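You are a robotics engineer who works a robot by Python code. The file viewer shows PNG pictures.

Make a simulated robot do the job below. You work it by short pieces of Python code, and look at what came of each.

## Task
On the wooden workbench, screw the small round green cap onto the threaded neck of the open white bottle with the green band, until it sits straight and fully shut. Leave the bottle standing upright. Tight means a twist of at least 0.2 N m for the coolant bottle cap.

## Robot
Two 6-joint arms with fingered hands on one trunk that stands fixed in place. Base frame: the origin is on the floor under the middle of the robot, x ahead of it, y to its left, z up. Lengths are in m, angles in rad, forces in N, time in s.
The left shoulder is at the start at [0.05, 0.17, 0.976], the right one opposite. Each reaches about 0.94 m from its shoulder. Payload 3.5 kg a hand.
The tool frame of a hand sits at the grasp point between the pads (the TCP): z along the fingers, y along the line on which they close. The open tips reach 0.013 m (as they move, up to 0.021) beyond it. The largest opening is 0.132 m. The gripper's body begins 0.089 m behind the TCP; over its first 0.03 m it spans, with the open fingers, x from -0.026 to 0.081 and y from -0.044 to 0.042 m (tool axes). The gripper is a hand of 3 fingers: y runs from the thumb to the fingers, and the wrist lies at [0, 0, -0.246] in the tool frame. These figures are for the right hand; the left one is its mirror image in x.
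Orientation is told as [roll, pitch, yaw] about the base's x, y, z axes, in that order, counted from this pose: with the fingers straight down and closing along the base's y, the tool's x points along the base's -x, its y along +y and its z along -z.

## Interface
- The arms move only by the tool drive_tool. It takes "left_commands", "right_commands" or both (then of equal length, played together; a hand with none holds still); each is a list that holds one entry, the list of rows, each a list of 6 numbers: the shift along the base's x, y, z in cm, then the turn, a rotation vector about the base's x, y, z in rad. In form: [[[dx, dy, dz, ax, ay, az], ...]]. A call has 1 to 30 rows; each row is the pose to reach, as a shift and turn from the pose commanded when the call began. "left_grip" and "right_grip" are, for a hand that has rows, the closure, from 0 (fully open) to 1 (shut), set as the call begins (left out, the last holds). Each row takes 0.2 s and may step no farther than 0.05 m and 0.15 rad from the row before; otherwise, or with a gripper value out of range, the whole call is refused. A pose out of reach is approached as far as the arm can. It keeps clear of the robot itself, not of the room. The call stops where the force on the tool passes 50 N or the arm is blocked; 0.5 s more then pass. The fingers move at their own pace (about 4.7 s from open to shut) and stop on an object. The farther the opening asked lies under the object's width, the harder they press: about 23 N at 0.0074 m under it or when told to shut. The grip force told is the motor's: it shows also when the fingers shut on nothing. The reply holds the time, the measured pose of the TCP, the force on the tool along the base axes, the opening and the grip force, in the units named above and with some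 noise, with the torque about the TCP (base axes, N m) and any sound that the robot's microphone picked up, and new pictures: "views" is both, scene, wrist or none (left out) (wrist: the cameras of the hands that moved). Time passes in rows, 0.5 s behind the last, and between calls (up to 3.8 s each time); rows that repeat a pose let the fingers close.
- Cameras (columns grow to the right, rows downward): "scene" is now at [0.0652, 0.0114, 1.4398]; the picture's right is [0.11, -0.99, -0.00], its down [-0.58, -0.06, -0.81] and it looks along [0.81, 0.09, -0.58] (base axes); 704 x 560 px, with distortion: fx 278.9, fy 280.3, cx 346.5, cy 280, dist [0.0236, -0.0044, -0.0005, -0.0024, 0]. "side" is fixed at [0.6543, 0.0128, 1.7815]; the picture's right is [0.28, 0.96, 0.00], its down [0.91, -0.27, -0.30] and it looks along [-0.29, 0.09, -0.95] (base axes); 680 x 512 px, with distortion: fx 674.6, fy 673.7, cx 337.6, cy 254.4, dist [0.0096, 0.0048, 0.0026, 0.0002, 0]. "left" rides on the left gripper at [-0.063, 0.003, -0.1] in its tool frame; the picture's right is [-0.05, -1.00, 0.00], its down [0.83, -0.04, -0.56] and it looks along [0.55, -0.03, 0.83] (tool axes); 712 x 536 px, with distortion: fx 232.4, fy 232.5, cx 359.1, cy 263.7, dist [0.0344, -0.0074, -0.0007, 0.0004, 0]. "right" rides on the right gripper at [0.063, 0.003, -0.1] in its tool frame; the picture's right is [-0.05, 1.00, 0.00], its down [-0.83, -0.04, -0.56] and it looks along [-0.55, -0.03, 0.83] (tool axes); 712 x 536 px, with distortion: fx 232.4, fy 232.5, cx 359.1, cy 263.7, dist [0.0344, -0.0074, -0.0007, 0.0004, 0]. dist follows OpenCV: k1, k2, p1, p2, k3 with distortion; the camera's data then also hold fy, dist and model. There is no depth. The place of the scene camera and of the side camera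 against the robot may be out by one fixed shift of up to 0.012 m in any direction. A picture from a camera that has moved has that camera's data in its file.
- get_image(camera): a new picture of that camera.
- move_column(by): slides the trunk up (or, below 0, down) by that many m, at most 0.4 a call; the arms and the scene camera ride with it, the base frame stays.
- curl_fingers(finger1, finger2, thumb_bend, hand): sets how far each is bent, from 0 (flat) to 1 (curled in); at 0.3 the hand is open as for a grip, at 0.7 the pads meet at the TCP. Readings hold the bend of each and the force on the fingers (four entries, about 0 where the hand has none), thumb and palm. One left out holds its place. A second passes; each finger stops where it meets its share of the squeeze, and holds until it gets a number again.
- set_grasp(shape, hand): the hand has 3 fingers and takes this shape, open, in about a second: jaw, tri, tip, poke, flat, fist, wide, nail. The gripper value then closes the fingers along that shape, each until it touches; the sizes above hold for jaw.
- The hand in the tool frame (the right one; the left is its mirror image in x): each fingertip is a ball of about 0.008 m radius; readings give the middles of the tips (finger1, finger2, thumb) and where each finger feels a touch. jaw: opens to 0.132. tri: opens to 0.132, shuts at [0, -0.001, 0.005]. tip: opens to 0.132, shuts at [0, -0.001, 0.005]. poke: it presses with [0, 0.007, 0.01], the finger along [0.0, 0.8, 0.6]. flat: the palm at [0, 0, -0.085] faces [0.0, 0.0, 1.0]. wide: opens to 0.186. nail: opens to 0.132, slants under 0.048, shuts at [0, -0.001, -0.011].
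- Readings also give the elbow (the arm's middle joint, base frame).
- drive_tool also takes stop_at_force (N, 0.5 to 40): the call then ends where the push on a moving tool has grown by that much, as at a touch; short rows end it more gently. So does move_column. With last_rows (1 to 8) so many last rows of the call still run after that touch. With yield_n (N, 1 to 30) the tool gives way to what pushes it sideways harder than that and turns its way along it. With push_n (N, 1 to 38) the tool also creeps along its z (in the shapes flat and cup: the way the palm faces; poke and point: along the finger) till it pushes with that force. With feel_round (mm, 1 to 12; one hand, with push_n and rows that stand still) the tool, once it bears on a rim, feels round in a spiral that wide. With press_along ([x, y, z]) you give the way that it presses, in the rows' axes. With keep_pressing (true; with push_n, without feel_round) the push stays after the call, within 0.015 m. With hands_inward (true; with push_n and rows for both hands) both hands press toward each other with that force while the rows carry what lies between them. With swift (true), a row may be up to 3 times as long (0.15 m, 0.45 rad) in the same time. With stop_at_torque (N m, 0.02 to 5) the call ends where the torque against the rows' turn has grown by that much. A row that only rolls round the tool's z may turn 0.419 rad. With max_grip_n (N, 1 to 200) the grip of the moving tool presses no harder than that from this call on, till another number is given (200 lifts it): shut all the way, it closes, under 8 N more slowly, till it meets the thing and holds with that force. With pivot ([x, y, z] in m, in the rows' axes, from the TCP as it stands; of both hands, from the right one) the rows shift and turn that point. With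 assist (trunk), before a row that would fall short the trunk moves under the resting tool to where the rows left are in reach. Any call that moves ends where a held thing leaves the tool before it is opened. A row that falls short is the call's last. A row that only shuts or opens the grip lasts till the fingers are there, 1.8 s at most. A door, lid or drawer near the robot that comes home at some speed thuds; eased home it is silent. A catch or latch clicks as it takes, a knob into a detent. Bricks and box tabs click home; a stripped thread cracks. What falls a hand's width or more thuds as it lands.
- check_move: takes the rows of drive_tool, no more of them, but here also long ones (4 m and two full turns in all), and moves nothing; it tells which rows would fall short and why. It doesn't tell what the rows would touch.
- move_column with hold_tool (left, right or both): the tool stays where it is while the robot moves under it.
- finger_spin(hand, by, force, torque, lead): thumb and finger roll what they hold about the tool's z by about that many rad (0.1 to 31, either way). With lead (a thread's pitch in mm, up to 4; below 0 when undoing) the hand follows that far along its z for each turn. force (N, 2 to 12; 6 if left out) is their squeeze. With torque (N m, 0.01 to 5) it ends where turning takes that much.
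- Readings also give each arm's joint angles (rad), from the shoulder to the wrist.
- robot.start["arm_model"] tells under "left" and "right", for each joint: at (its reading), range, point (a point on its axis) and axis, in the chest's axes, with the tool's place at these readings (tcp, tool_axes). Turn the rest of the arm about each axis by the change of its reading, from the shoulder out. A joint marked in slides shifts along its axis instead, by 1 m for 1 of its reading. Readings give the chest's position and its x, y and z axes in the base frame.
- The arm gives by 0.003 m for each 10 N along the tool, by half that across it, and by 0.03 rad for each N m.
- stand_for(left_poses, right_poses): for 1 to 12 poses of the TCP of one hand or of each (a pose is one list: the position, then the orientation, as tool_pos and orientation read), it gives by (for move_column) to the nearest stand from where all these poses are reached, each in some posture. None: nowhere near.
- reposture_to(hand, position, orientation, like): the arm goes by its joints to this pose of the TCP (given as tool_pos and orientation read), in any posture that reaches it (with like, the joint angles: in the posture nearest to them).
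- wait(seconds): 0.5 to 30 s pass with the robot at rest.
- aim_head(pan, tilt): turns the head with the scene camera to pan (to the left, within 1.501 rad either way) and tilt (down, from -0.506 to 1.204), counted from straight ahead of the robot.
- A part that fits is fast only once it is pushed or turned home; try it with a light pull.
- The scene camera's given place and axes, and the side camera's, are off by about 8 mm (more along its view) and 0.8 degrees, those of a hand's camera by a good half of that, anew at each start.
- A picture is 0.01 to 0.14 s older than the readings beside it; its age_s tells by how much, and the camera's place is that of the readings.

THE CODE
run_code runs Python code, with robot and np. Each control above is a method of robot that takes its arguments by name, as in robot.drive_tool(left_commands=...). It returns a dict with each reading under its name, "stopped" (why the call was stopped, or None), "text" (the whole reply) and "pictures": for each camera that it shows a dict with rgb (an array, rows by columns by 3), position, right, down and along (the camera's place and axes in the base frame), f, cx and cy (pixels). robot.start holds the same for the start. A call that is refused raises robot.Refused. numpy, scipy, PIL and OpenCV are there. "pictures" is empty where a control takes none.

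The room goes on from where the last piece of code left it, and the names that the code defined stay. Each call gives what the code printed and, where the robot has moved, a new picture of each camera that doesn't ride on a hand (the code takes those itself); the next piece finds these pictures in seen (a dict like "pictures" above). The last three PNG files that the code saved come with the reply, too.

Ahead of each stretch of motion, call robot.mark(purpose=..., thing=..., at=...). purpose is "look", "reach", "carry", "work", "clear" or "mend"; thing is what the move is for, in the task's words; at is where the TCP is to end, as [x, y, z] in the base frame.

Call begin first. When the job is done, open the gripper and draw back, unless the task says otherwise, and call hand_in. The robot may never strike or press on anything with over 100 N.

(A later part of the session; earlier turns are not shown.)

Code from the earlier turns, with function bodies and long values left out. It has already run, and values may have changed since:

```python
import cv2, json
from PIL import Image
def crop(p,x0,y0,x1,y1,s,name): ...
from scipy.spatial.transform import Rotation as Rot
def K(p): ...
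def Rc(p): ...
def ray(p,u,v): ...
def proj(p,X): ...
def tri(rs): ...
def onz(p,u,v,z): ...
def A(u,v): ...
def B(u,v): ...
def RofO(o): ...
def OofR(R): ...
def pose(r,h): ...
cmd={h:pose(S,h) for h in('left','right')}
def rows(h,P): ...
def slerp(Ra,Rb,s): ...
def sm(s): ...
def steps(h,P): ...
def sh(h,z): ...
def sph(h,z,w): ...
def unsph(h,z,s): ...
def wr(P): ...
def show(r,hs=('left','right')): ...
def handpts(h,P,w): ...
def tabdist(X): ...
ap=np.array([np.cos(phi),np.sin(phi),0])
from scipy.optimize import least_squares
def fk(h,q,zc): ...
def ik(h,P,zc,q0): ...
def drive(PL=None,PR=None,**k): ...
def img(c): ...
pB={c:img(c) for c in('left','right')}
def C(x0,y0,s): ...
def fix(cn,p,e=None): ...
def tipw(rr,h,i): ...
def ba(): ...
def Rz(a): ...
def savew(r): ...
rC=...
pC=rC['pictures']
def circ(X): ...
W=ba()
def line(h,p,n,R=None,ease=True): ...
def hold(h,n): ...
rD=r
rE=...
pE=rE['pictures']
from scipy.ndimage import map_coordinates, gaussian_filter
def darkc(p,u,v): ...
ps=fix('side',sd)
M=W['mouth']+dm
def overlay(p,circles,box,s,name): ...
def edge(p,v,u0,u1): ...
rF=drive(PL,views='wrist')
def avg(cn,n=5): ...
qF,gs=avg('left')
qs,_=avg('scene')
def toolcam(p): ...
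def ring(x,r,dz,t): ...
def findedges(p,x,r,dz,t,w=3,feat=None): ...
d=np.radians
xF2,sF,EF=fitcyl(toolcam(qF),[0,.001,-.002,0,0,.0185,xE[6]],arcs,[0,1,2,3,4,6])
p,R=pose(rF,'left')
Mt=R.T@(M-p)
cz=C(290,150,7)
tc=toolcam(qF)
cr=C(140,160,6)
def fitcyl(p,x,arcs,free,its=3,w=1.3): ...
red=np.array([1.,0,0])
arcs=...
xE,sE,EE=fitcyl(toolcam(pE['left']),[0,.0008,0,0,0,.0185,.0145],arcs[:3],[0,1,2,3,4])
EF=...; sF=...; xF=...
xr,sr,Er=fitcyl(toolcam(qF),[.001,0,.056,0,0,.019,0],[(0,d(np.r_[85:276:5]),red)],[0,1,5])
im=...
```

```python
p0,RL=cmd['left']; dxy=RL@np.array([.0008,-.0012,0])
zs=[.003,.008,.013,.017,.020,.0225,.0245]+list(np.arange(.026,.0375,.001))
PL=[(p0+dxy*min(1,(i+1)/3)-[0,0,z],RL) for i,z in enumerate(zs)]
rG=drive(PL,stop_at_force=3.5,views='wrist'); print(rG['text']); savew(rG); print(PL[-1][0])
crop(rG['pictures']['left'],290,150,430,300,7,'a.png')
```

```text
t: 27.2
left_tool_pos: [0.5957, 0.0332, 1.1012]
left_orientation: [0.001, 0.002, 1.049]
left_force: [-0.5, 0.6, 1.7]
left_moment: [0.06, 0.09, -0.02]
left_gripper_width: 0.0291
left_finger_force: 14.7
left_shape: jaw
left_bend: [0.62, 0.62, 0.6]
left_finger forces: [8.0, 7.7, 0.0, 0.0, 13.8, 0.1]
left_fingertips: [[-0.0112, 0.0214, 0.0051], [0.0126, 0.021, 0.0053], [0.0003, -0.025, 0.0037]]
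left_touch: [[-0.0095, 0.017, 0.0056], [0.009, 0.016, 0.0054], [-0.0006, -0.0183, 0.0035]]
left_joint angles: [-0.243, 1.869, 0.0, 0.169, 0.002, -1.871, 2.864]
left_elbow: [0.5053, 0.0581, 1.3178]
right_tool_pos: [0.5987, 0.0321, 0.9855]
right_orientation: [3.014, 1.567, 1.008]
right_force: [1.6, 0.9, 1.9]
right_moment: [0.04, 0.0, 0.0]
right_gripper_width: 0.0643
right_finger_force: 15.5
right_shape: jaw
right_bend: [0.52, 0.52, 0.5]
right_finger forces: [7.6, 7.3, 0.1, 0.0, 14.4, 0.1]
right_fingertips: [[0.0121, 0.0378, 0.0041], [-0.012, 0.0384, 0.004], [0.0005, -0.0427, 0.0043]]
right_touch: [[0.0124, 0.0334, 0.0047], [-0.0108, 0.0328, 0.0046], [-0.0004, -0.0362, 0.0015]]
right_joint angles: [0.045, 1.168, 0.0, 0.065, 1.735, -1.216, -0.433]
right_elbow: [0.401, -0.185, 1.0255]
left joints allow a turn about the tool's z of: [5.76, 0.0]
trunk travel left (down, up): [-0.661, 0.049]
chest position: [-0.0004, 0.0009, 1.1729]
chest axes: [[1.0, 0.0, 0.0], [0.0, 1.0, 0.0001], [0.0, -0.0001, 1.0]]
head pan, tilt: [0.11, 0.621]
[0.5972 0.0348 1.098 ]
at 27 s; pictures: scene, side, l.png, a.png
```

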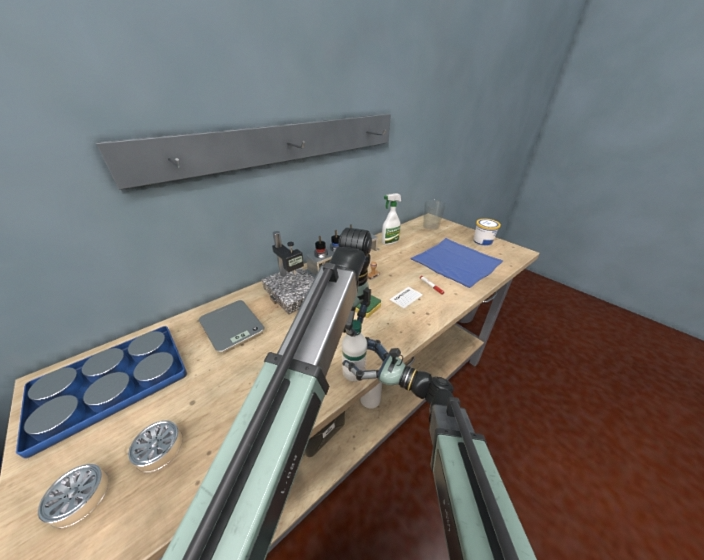

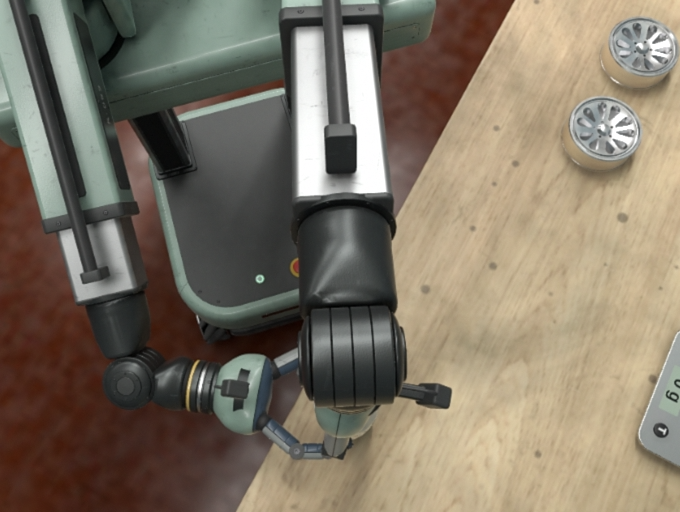

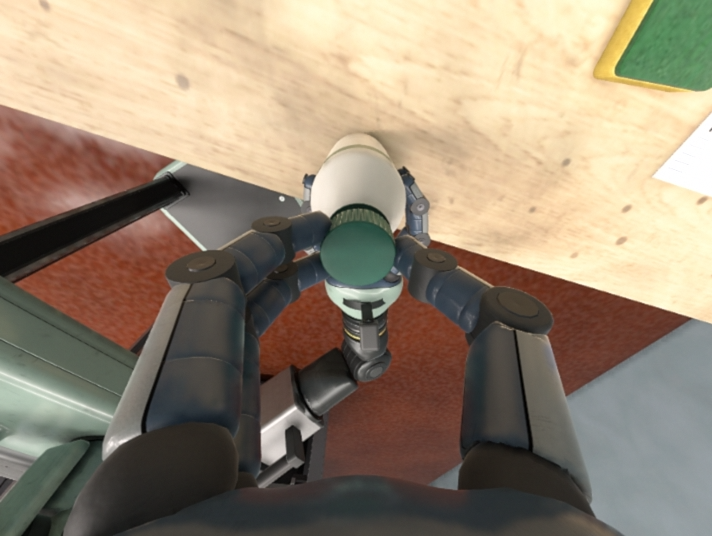

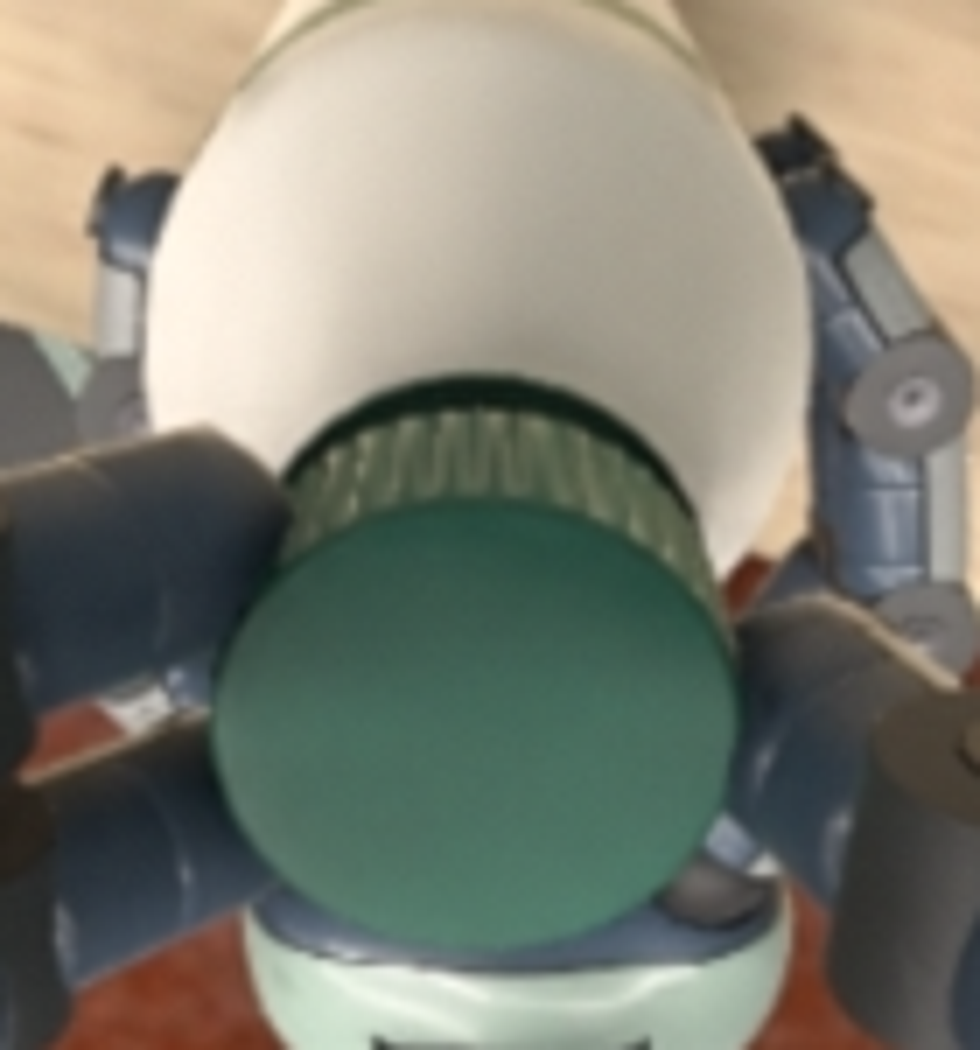

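```python
print(rG['stopped'])
def turn(angs,**k):
    r=robot.drive_tool(left_commands=[[[0,0,0,0,0,-float(a)] for a in angs]],**k); cmd['left']=pose(r,'left'); return r
pR0=img('right')
robot.mark(purpose='work',thing='screw the green cap clockwise onto the bottle neck',at=[.596,.034,1.098])
rH=turn(np.linspace(0,5.55,31)[1:],push_n=5,stop_at_torque=.16,views='wrist'); print(rH['stopped']); print(rH['text']); savew(rH)
crop(rH['pictures']['left'],290,150,430,300,7,'a.png'); pR1=img('right'); Image.fromarray(np.hstack([pR0['rgb'][:420,200:500],pR1['rgb'][:420,200:500]])).resize((1200,840)).save('r.png')
```

```text
None
stopped in row 27 (left hand): the torque grew by the amount asked; the commanded pose is now the measured one
t: 33.0
left_tool_pos: [0.5963, 0.0339, 1.098]
left_orientation: [0.003, 0.004, 2.764]
left_force: [0.0, 1.6, 0.8]
left_moment: [-0.05, 0.04, -0.24]
left_gripper_width: 0.0294
left_finger_force: 15.3
left_shape: jaw
left_bend: [0.62, 0.62, 0.6]
left_finger forces: [8.9, 6.9, 0.1, 0.0, 14.9, 0.1]
left_fingertips: [[-0.0112, 0.0214, 0.0051], [0.0107, 0.0208, 0.0056], [0.0003, -0.025, 0.0037]]
left_touch: [[-0.0093, 0.0158, 0.005], [0.0092, 0.0164, 0.0059], [-0.0009, -0.0179, 0.0045]]
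left_joint angles: [-0.243, 1.866, 0.0, 0.168, 0.005, -1.861, -1.703]
left_elbow: [0.5007, 0.0584, 1.3179]
right_tool_pos: [0.5981, 0.033, 0.9859]
right_orientation: [3.074, 1.565, 1.069]
right_force: [-0.8, -0.7, 2.2]
right_moment: [0.04, 0.0, 0.13]
right_gripper_width: 0.0643
right_finger_force: 14.5
right_shape: jaw
right_bend: [0.52, 0.52, 0.49]
right_finger forces: [7.3, 7.0, 0.0, 0.0, 13.9, 0.0]
right_fingertips: [[0.0121, 0.0378, 0.0041], [-0.012, 0.0384, 0.004], [0.0005, -0.0427, 0.0043]]
right_touch: [[0.0116, 0.0328, 0.0046], [-0.0111, 0.0318, 0.0057], [0.0006, -0.0379, 0.001]]
right_joint angles: [0.045, 1.168, 0.0, 0.063, 1.735, -1.215, -0.435]
right_elbow: [0.4002, -0.1858, 1.0241]
left joints allow a turn about the tool's z of: [1.222, -4.538]
trunk travel left (down, up): [-0.66, 0.05]
chest position: [-0.0005, 0.0008, 1.1728]
chest axes: [[1.0, 0.0, 0.0001], [0.0, 1.0, 0.0001], [-0.0001, -0.0001, 1.0]]
head pan, tilt: [0.11, 0.621]
stopped in row 27 (left hand): the torque grew by the amount asked; the commanded pose is now the measured one
at 33 s; pictures: scene, side, l.png, a.png, r.png
```

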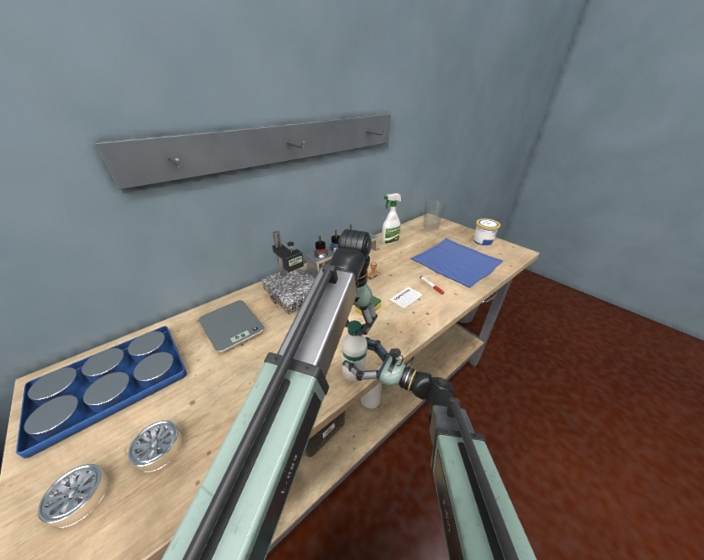

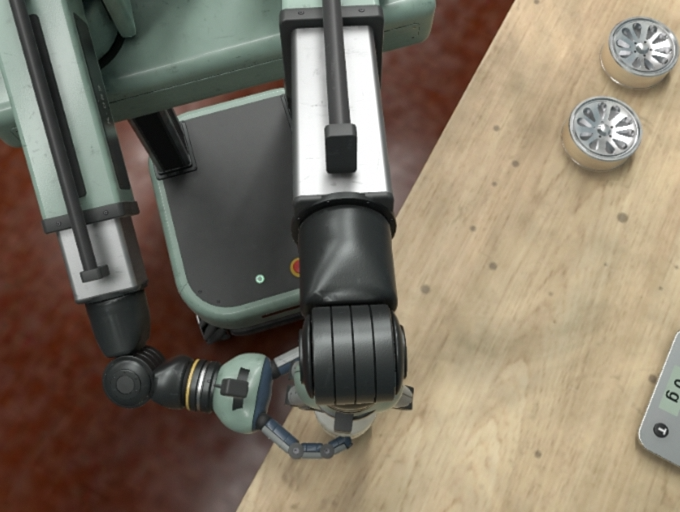

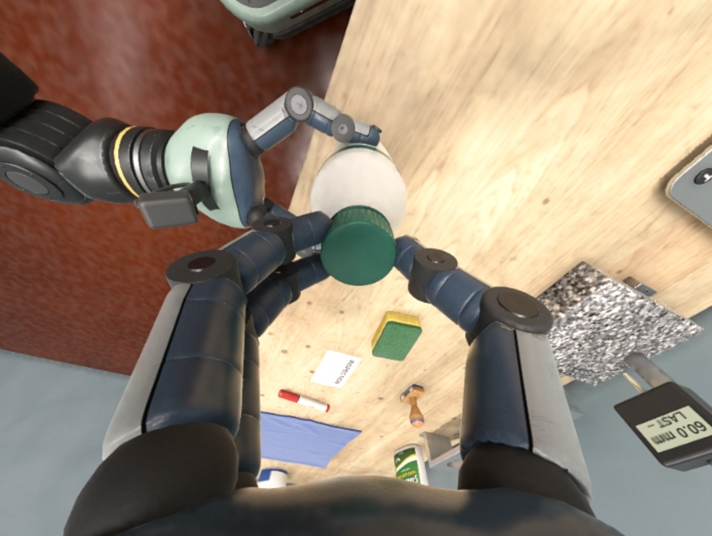

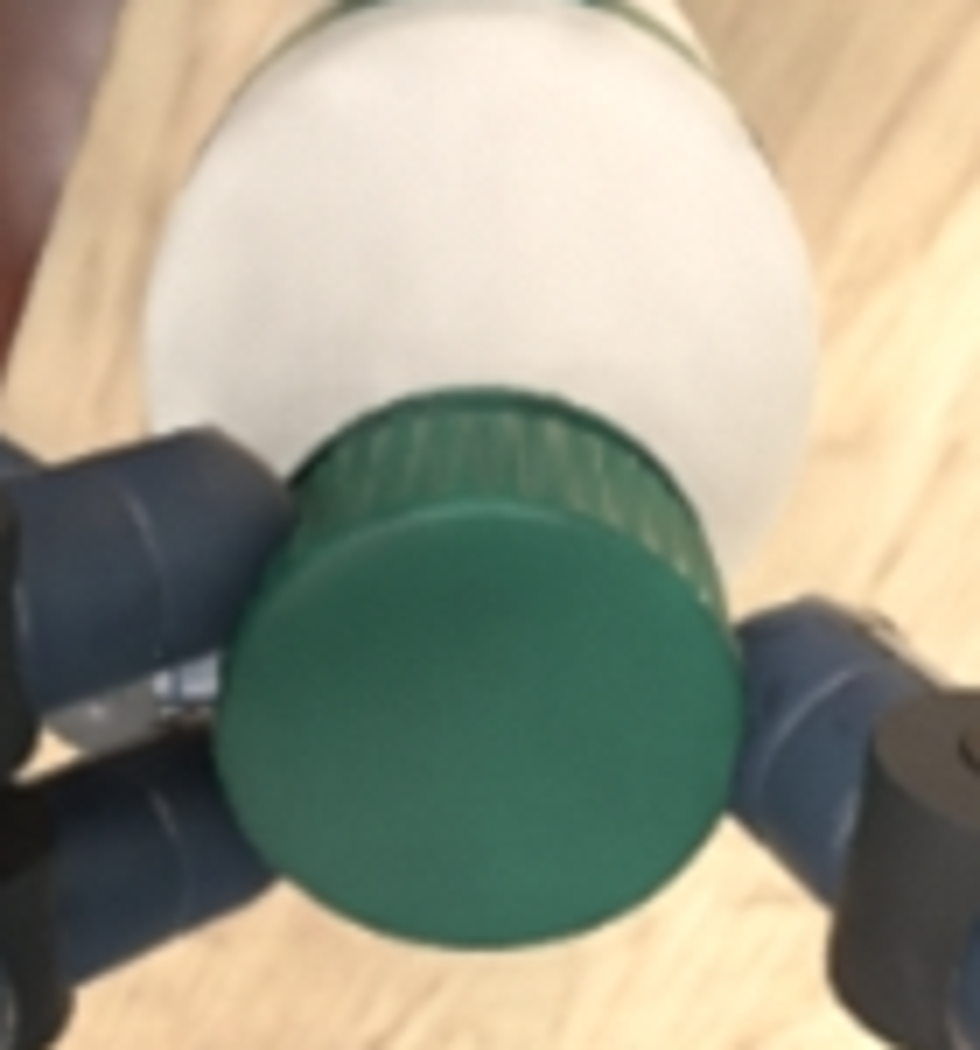

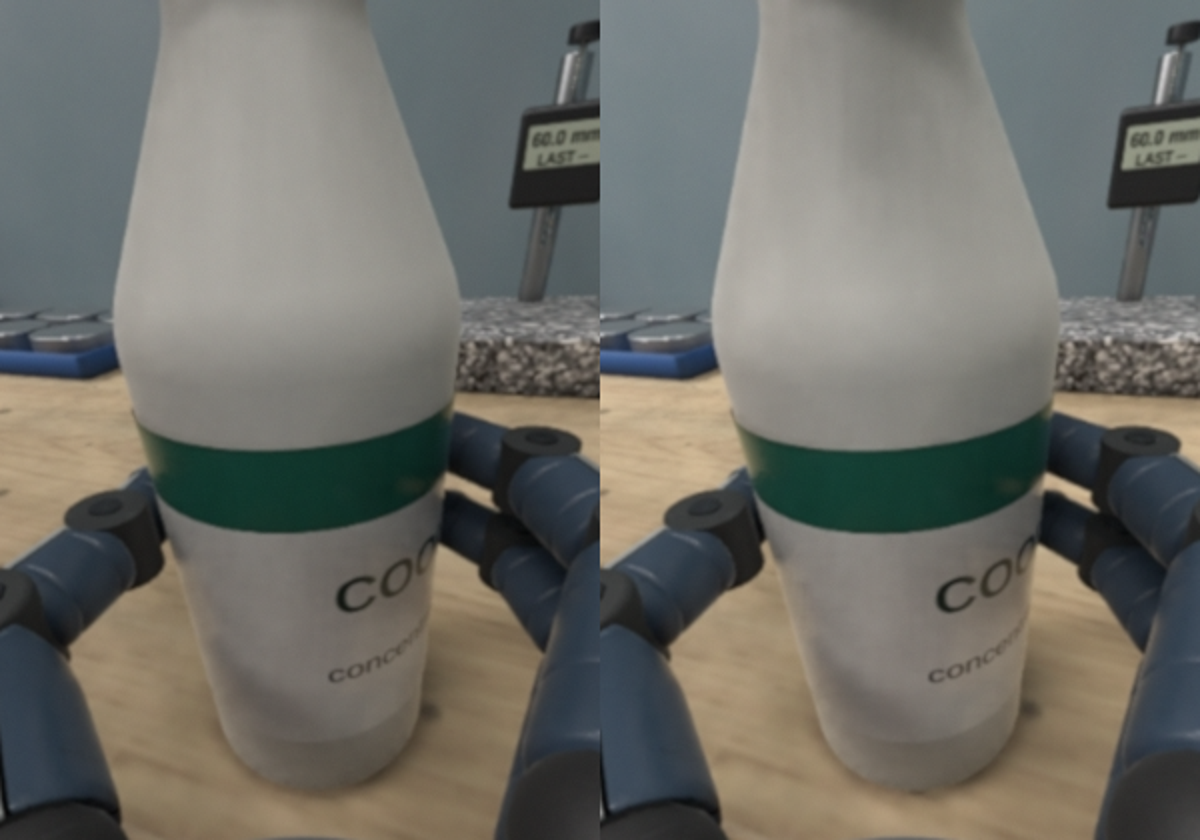

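```python
robot.mark(purpose='work',thing='tighten the green cap to at least 0.2 N m',at=[.596,.034,1.098])
rI=turn(np.arange(1,10)*.02,stop_at_torque=.55,views='wrist'); print(rI['stopped']); print(rI['text'])
Image.fromarray(np.hstack([rH['pictures']['left']['rgb'][180:300,305:415],rI['pictures']['left']['rgb'][180:300,305:415]])).resize((220*7,120*7),Image.BICUBIC).save('a.png')
pR2=img('right'); Image.fromarray(np.hstack([pR1['rgb'][:420,200:500],pR2['rgb'][:420,200:500]])).resize((1200,840)).save('r.png')
```

```text
None
t: 35.5
left_tool_pos: [0.5966, 0.0337, 1.0982]
left_orientation: [0.004, 0.005, 2.614]
left_force: [1.3, 0.2, -0.5]
left_moment: [-0.04, 0.01, 0.28]
left_gripper_width: 0.0294
left_finger_force: 15.2
left_shape: jaw
left_bend: [0.62, 0.63, 0.6]
left_finger forces: [7.7, 7.7, 0.0, 0.0, 14.5, 0.0]
left_fingertips: [[-0.0119, 0.0222, 0.0046], [0.0121, 0.0208, 0.0045], [0.0003, -0.025, 0.0037]]
left_touch: [[-0.0092, 0.0162, 0.0054], [0.0084, 0.0154, 0.0053], [-0.0006, -0.0181, 0.0042]]
left_joint angles: [-0.241, 1.866, 0.0, 0.168, 0.007, -1.862, -1.854]
left_elbow: [0.5006, 0.0575, 1.3158]
right_tool_pos: [0.5985, 0.0329, 0.9859]
right_orientation: [3.031, 1.566, 1.02]
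right_force: [-0.5, 0.0, 2.5]
right_moment: [0.01, 0.01, -0.2]
right_gripper_width: 0.0643
right_finger_force: 15.3
right_shape: jaw
right_bend: [0.52, 0.52, 0.49]
right_finger forces: [7.4, 7.1, 0.0, 0.0, 15.5, 0.1]
right_fingertips: [[0.0121, 0.0378, 0.0041], [-0.012, 0.0384, 0.004], [0.0005, -0.0427, 0.0043]]
right_touch: [[0.0122, 0.0327, 0.0052], [-0.0114, 0.0329, 0.0043], [0.0003, -0.0384, 0.001]]
right_joint angles: [0.045, 1.168, 0.0, 0.063, 1.738, -1.211, -0.436]
right_elbow: [0.4018, -0.1864, 1.0246]
left joints allow a turn about the tool's z of: [1.047, -4.712]
trunk travel left (down, up): [-0.66, 0.05]
chest position: [-0.0003, 0.0008, 1.1729]
chest axes: [[1.0, 0.0, 0.0], [0.0, 1.0, 0.0002], [0.0, -0.0002, 1.0]]
head pan, tilt: [0.11, 0.621]
at 35 s; pictures: scene, side, a.png, r.png
```

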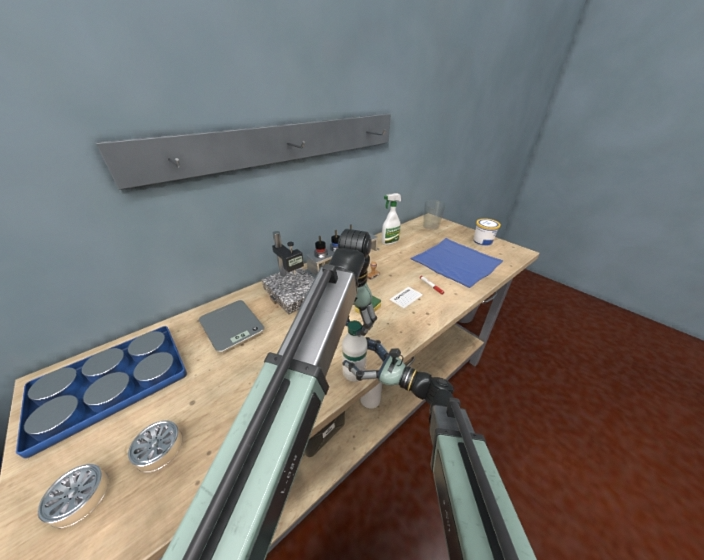

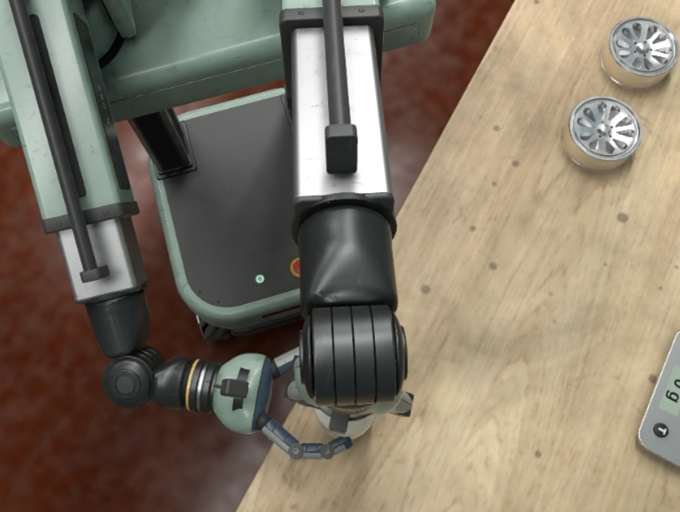

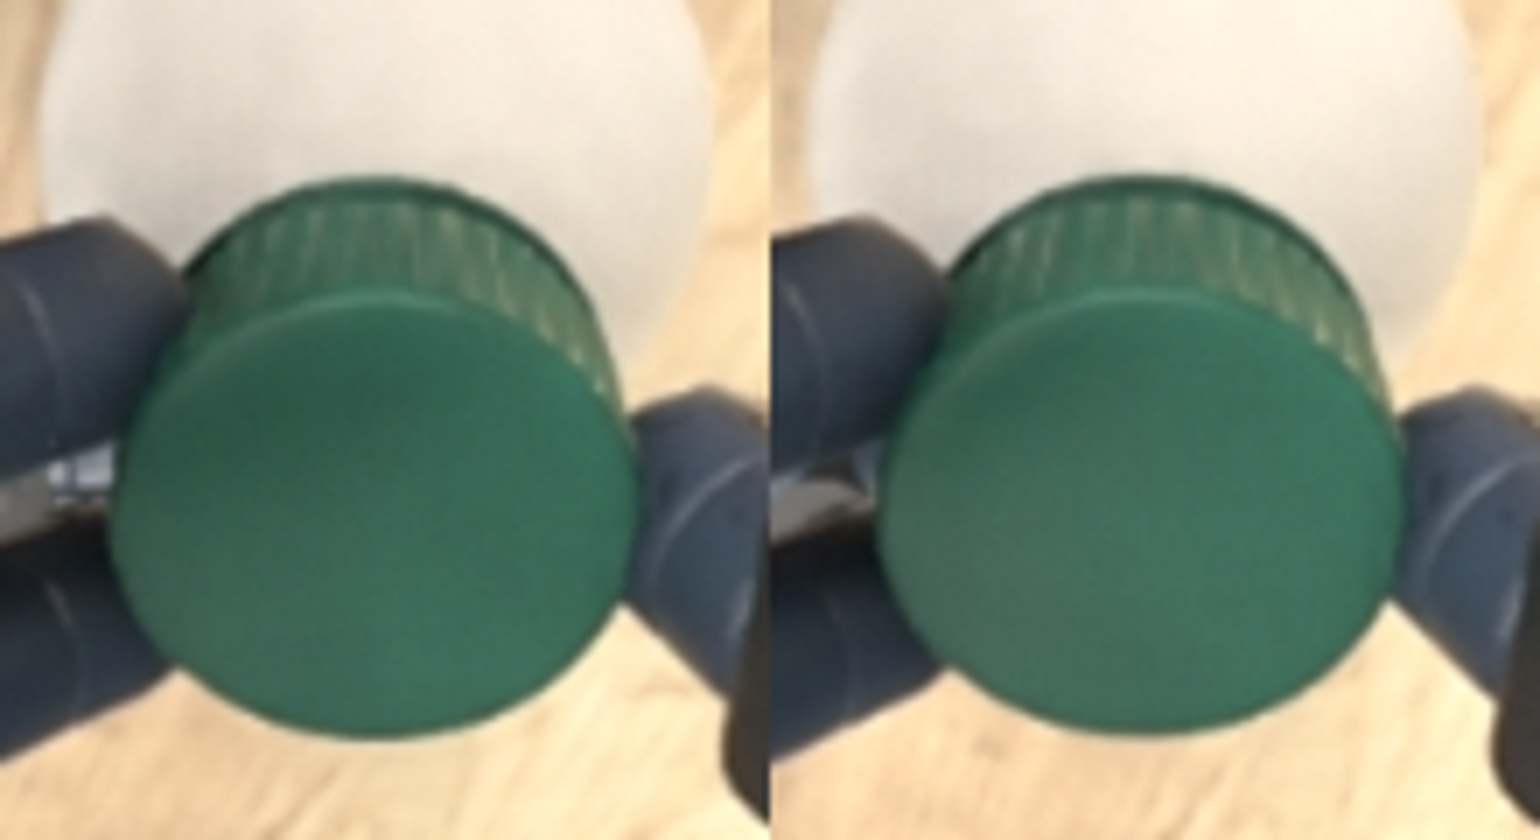

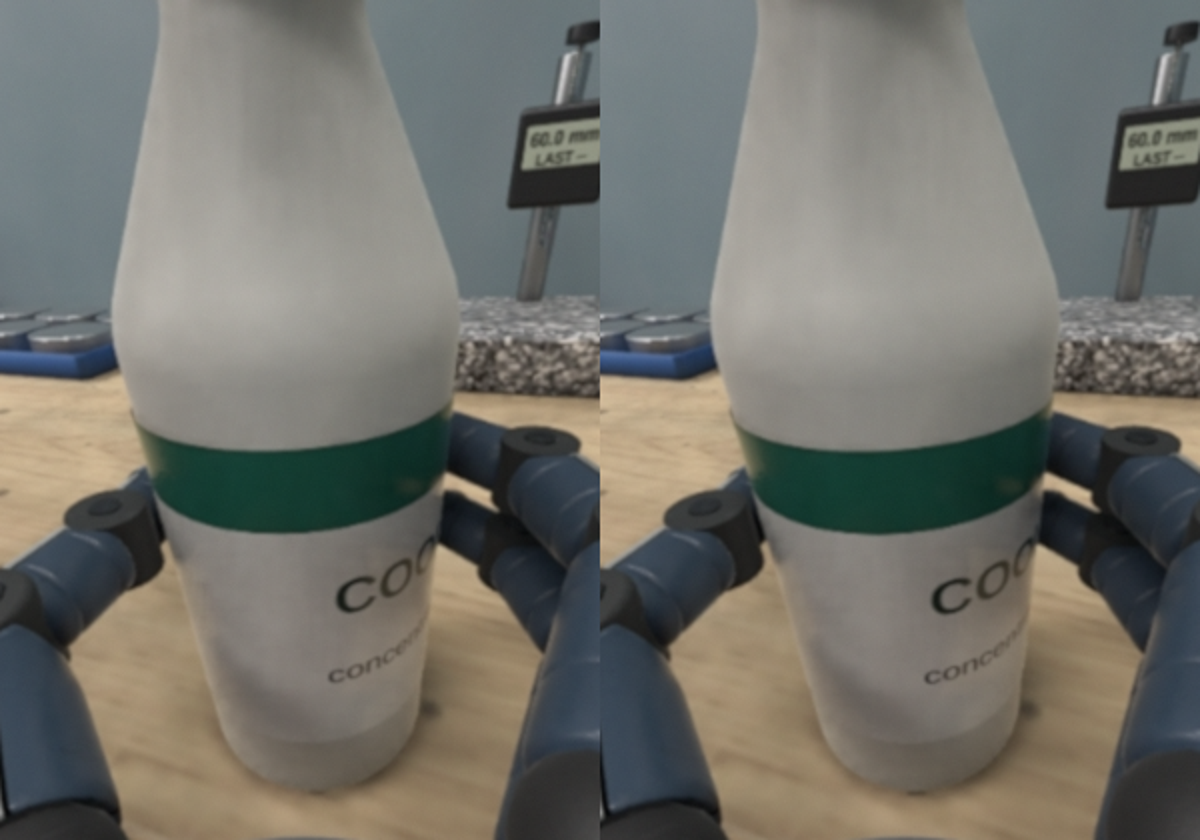

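```python
qI,_=avg('left',6)
def unwrap(p,x):
    t=d(np.arange(125,245,.5)); g=p['rgb'].astype(float)[:,:,0]; out=[]
    for dz in np.linspace(.003,.013,30):
        uv=proj(p,ring(x,.0185,dz,t)); out.append(map_coordinates(g,[uv[:,1],uv[:,0]],order=3))
    return np.array(out)
U=[]
for p in(qF,rG['pictures']['left'],rH['pictures']['left'],rI['pictures']['left'],qI):
    xr,sr,_=fitcyl(toolcam(p),[0,.001,.0175 if len(U)>1 else .02,0,0,.019,0],[(0,d(np.r_[135:250:4]),red)],[1,2],w=2)
    xc,s_,_=fitcyl(toolcam(p),[-.0007,.001,-.003,.035,.03,.0185,.016],[(0,d(np.r_[-60:48:4]),red)],[1,2],w=1.5)
    print(xr[:3],xc[:3],round(sr,2),round(s_,2))
    u=unwrap(toolcam(p),xc); u=u-gaussian_filter(u,(0,20)); U.append(np.clip(128+45*u/u.std(),0,255))
Image.fromarray(np.vstack(U).astype(np.uint8)).resize((1200,600)).save('a.png')
qs,_=avg('scene'); crop(qs,330,305,385,385,11,'b.png')
```

```text
[0.     0.0005 0.0224] [-0.0007  0.0014 -0.0033] 1.23 0.6
[0.     0.0011 0.0195] [-0.0007  0.003  -0.0052] 0.1 1.04
[0.     0.0008 0.0169] [-0.0007  0.0012 -0.0033] 0.07 0.08
[0.     0.001  0.0174] [-0.0007  0.0014 -0.003 ] 0.09 0.12
[0.     0.001  0.0174] [-0.0007  0.0014 -0.003 ] 0.08 0.12
at 35 s; pictures: a.png, b.png
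```

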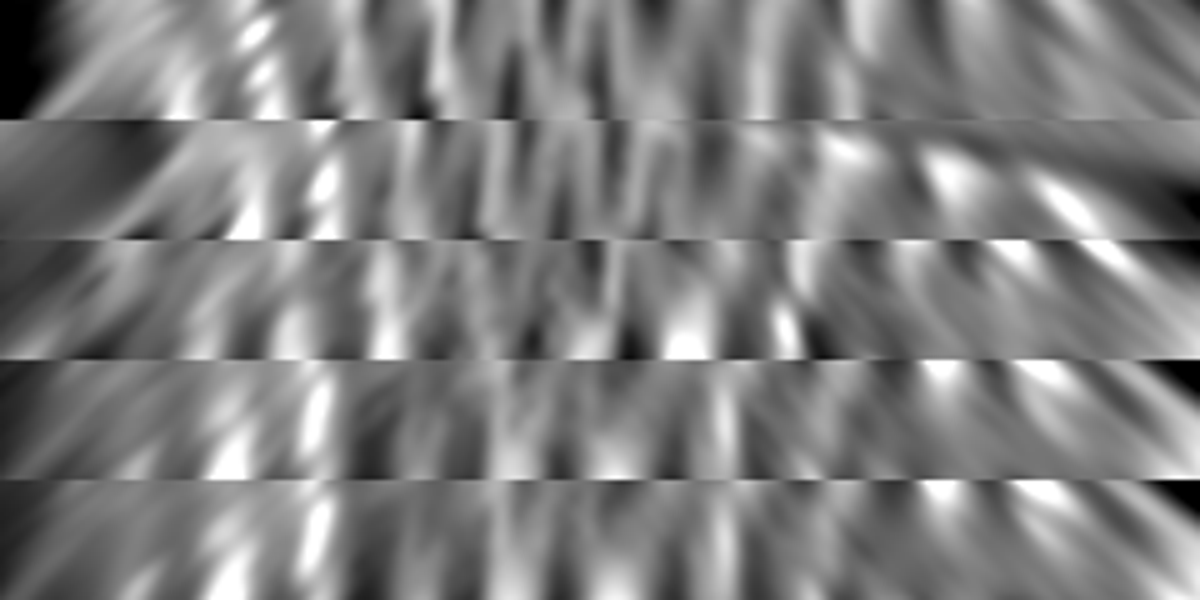

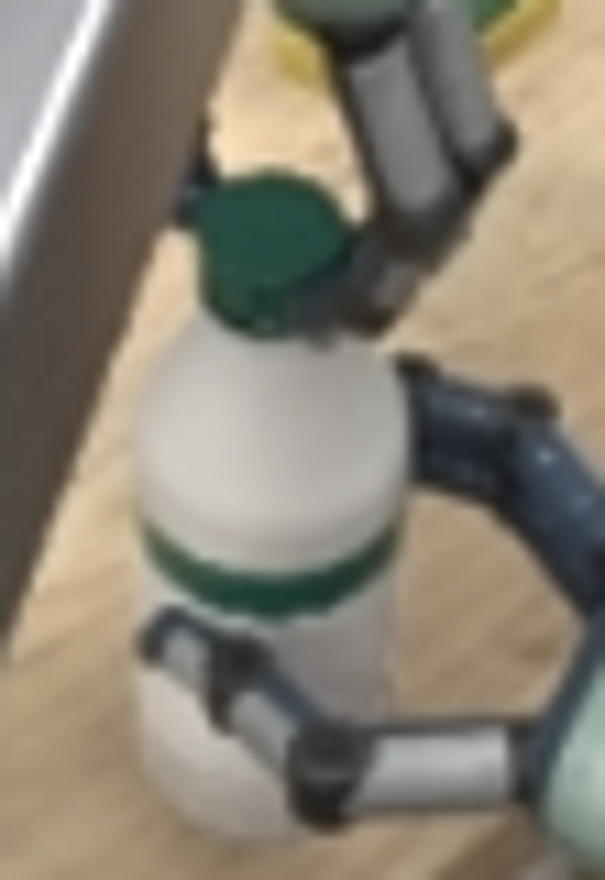

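```python
p0,RL=cmd['left']
robot.mark(purpose='clear',thing='let go of the green cap',at=[float(p0[0]),float(p0[1]),1.14])
PL=hold('left',3)+[(p0+[0,0,z],RL) for z in(.003,.011,.022,.034,.042)]
r=drive(PL,left_grip=.45); show(r)
if r['stopped'] is None and r['left_finger_force']<2:
    gL=np.array([.56,.19,1.145]); gR=cmd['right'][0]-.15*ap+[0,0,.035]
    PL=line('left',gL,14); PR=hold('right',4)+line('right',gR,10)
    t=robot.check_move(left_commands=rows('left',PL),right_commands=rows('right',PR))['text']; print(t)
    if t.startswith('every'):
        robot.mark(purpose='clear',thing='let go of the white bottle and draw both hands back',at=[float(v) for v in gR])
        rJ=drive(PL,PR,right_grip=0,left_grip=0,views='wrist'); show(rJ); print([l for l in rJ['text'].split('\n') if 'sound' in l or 'hear' in l])
        qR,_=avg('right'); Image.fromarray(qR['rgb']).save('r.png'); crop(qR,310,70,400,150,11,'a.png')
        qd,_=avg('side',3); crop(qd,290,340,410,470,7,'b.png')
```

```text
t 38.5 stopped None chest [-0.0004, 0.0008, 1.1729]
  left tool_pos [0.5958, 0.034, 1.141]
  left orientation [0.003, 0.007, 2.607]
  left force [-1.0, -0.7, 0.8]
  left moment [0.02, 0.02, 0.0]
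  left gripper_width 0.0727
  left finger_force 0.1
  left finger forces [0.0, 0.0, 0.0, 0.0, 0.0, 0.0]
  left fingertips [[-0.0123, 0.0439, 0.0062], [0.0119, 0.0438, 0.0052], [-0.0003, -0.0448, 0.0037]]
  left joint angles [-0.243, 1.932, 0.0, 0.182, 0.005, -1.929, -1.862]
  right tool_pos [0.5985, 0.0331, 0.9858]
  right orientation [3.068, 1.566, 1.063]
  right force [0.3, -0.1, 3.2]
  right moment [0.0, 0.04, -0.04]
  right gripper_width 0.0643
  right finger_force 14.7
  right finger forces [7.8, 7.5, 0.1, 0.0, 14.7, 0.0]
  right fingertips [[0.0121, 0.0378, 0.0041], [-0.012, 0.0384, 0.004], [0.0005, -0.0427, 0.0043]]
  right joint angles [0.045, 1.168, 0.0, 0.065, 1.735, -1.216, -0.433]
every row is in reach
left fingertips at the last pose, as now bent (base frame): [[0.527, 0.159, 1.138], [0.548, 0.146, 1.139], [0.583, 0.229, 1.14]]
right fingertips at the last pose, as now bent (base frame): [[0.572, -0.114, 1.033], [0.572, -0.114, 1.009], [0.498, -0.081, 1.02]]
t 41.8 stopped None chest [-0.0003, 0.0009, 1.1729]
  left tool_pos [0.5599, 0.1891, 1.1442]
  left orientation [0.003, 0.007, 2.607]
  left force [0.8, 0.6, 1.0]
  left moment [0.02, 0.02, 0.01]
  left gripper_width 0.1317
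  left finger_force 0.1
  left finger forces [0.1, 0.1, 0.0, 0.1, 0.0, 0.1]
  left fingertips [[-0.0123, 0.074, 0.0048], [0.0124, 0.0737, 0.005], [-0.0001, -0.0745, 0.0039]]
  left joint angles [0.042, 1.974, 0.0, 0.133, 0.007, -1.97, -2.145]
  right tool_pos [0.5346, -0.1034, 1.0197]
  right orientation [2.974, 1.566, 0.964]
  right force [-1.1, 0.9, -0.9]
  right moment [-0.01, 0.02, 0.02]
  right gripper_width 0.13
  right finger_force 0.0
  right finger forces [0.1, 0.0, 0.0, 0.1, 0.0, 0.0]
  right fingertips [[0.0119, 0.074, 0.0045], [-0.0121, 0.0737, 0.0054], [-0.0004, -0.0742, 0.0035]]
  right joint angles [0.389, 1.21, 0.0, 0.019, 1.59, -1.531, -0.361]
[]
at 42 s; pictures: scene, side, r.png, a.png, b.png
```

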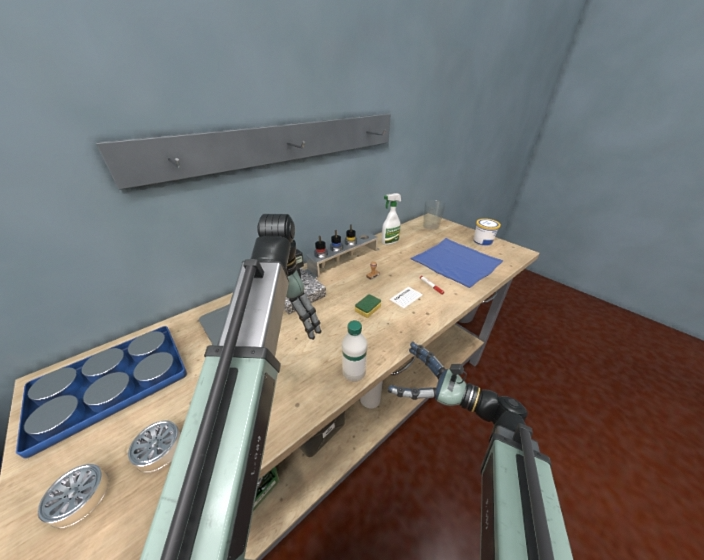

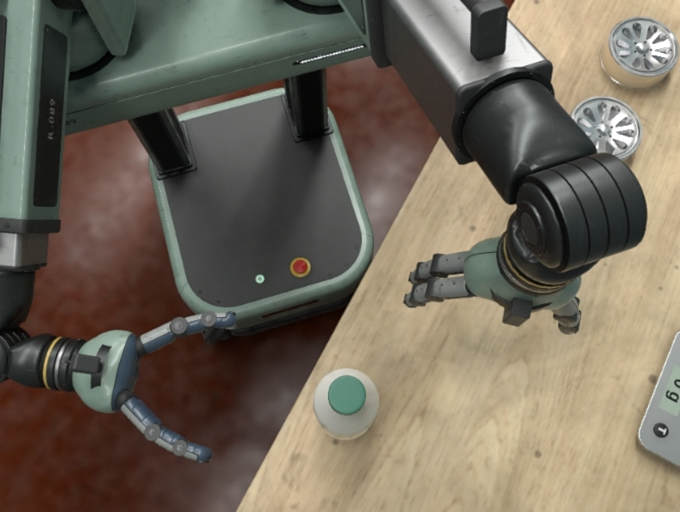

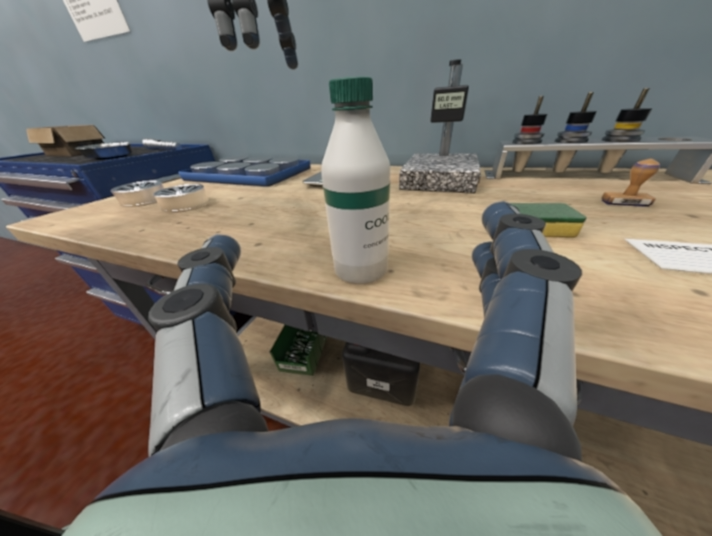

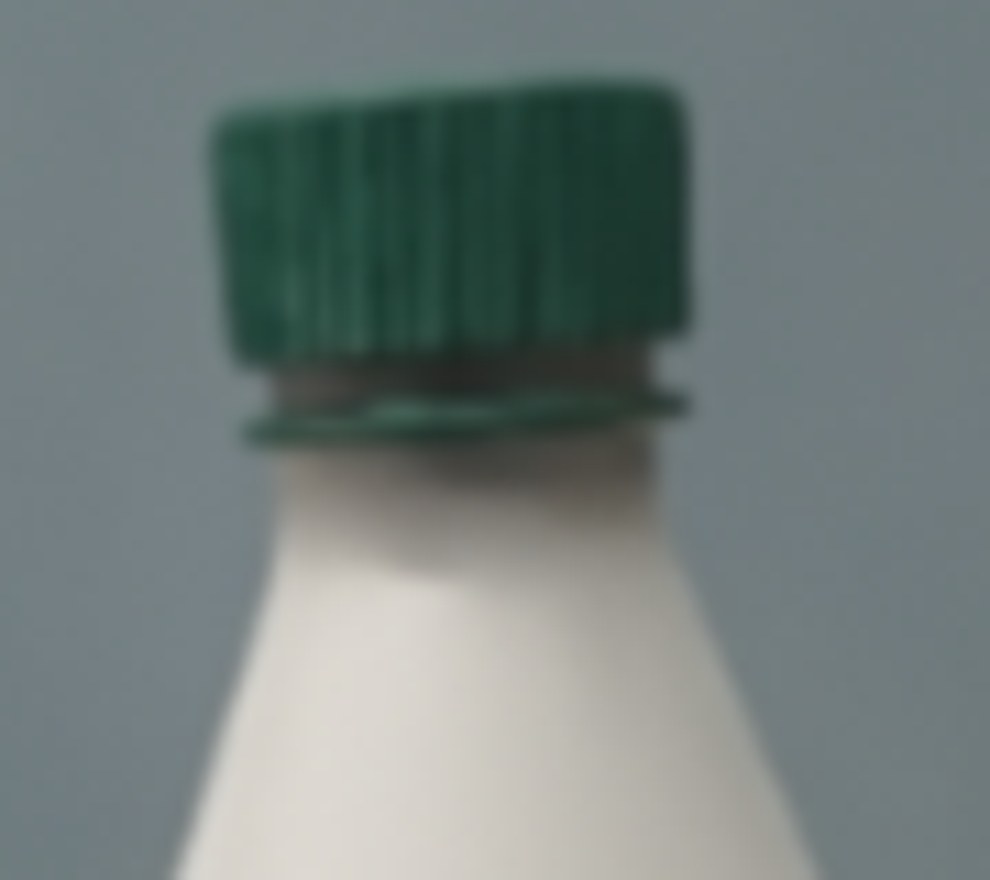

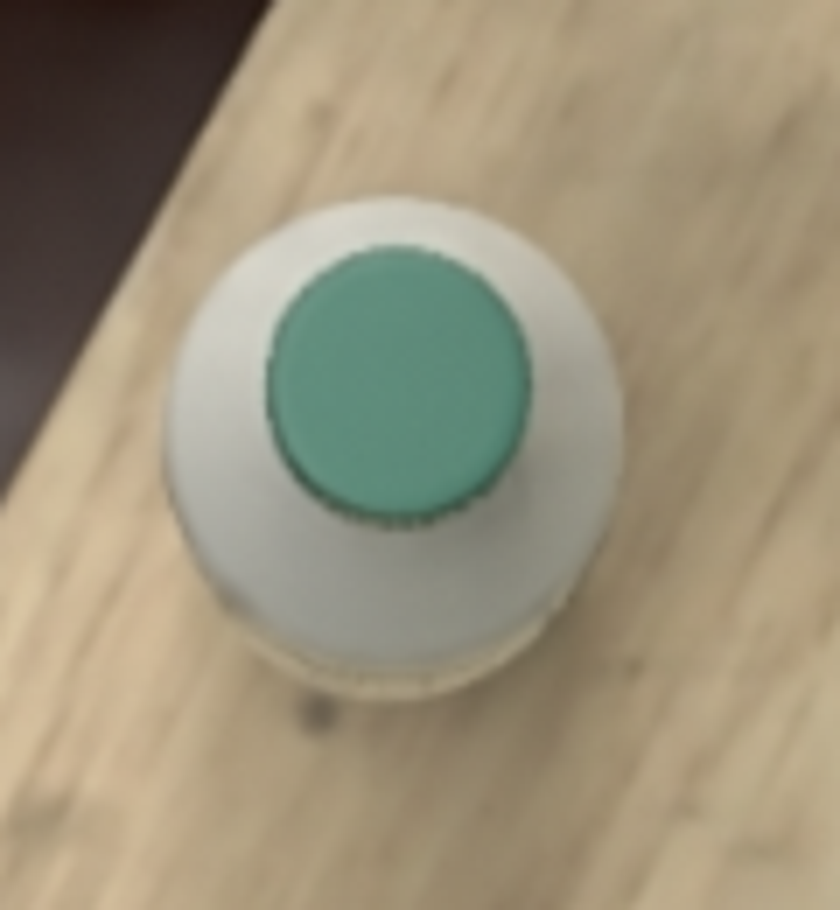

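```python
pq=fix('right',qR); cq=C(310,70,11)
Mf=onz(ps,*C(290,340,7)(399,381),1.1); print(Mf)
def zat(p,uv,X): return tri([ray(p,*uv),(np.array([X[0],X[1],0.]),np.array([0,0,1.]))])[0][2]
print('now: cap top',zat(pq,cq(448,93),Mf),'cap bottom',zat(pq,cq(463,352),Mf),'ring',zat(pq,cq(467,419),Mf))
pb=fix('right',pB['right']); print('before: mouth',zat(pb,cr(464,110),W['mouth']),'ring',zat(pb,cr(497,197),W['mouth']))
overlay(pb,[([*W['mouth'][:2],1.0986],.0162,(255,0,0)),([*W['mouth'][:2],1.0812],.019,(0,0,255))],(195,165,250,205),16,'a.png')
overlay(pq,[([*Mf[:2],1.0986],.0162,(255,0,0)),([*Mf[:2],1.0812],.019,(0,0,255))],(320,70,385,120),14,'b.png')
```

```text
[0.5945 0.035  1.1   ]
now: cap top 1.1013576403543415 cap bottom 1.0850758220867687 ring 1.080600494583392
before: mouth 1.0981013905627652 ring 1.081372111312076
at 42 s; pictures: a.png, b.png
```

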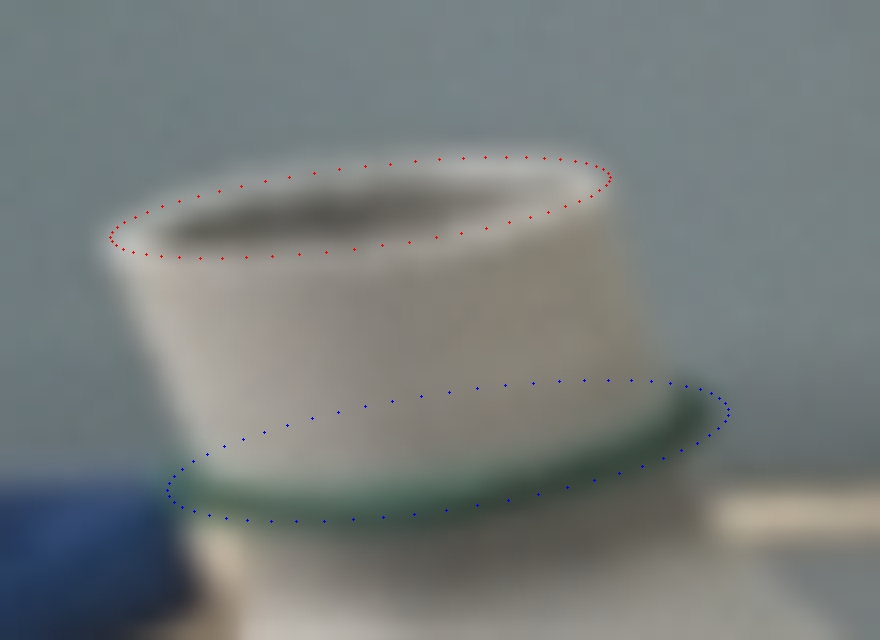

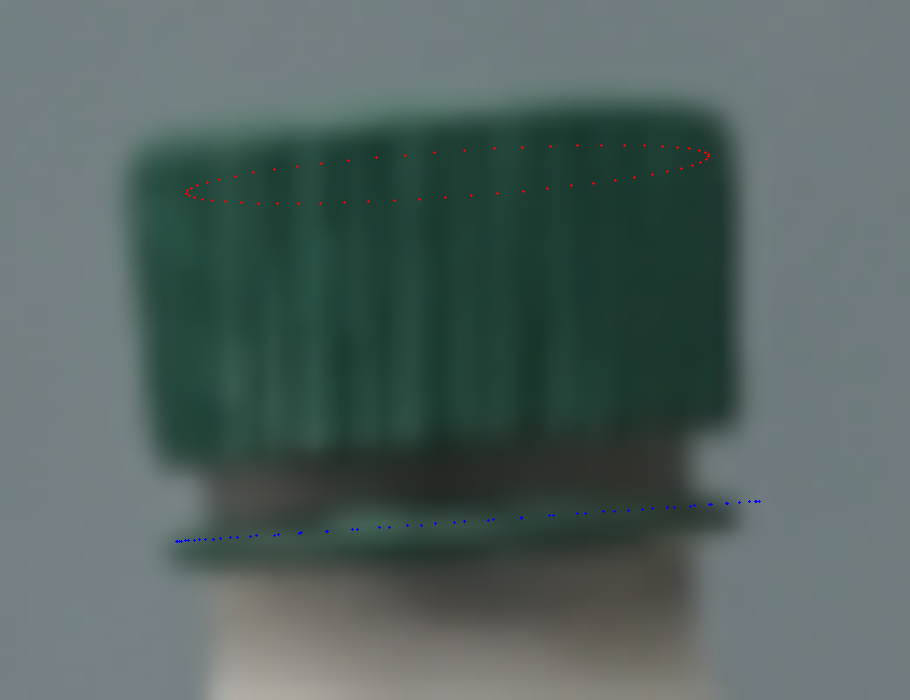

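```python
qL,_=avg('left',6); pl=fix('left',qL); u,v=proj(pl,[*Mf[:2],1.09])[0]; print(u,v)
Image.fromarray(qL['rgb']).save('l.png')
cs=[([*Mf[:2],1.101],.0185,(255,0,0)),([*Mf[:2],1.085],.0185,(255,255,0)),([*Mf[:2],1.0806],.019,(0,0,255))]
overlay(pl,cs,(int(u)-40,int(v)-40,int(u)+40,int(v)+40),11,'a.png')
g=qR['rgb'].astype(float); k=np.clip(128+6*(g[:,:,1]-g[:,:,0]-20),0,255); p2=dict(pq); p2['rgb']=np.dstack([k,k,k]).astype(np.uint8)
overlay(p2,cs,(320,70,385,120),14,'b.png')
```

```text
232.30146411839033 315.47154180135743
at 42 s; pictures: l.png, a.png, b.png
```

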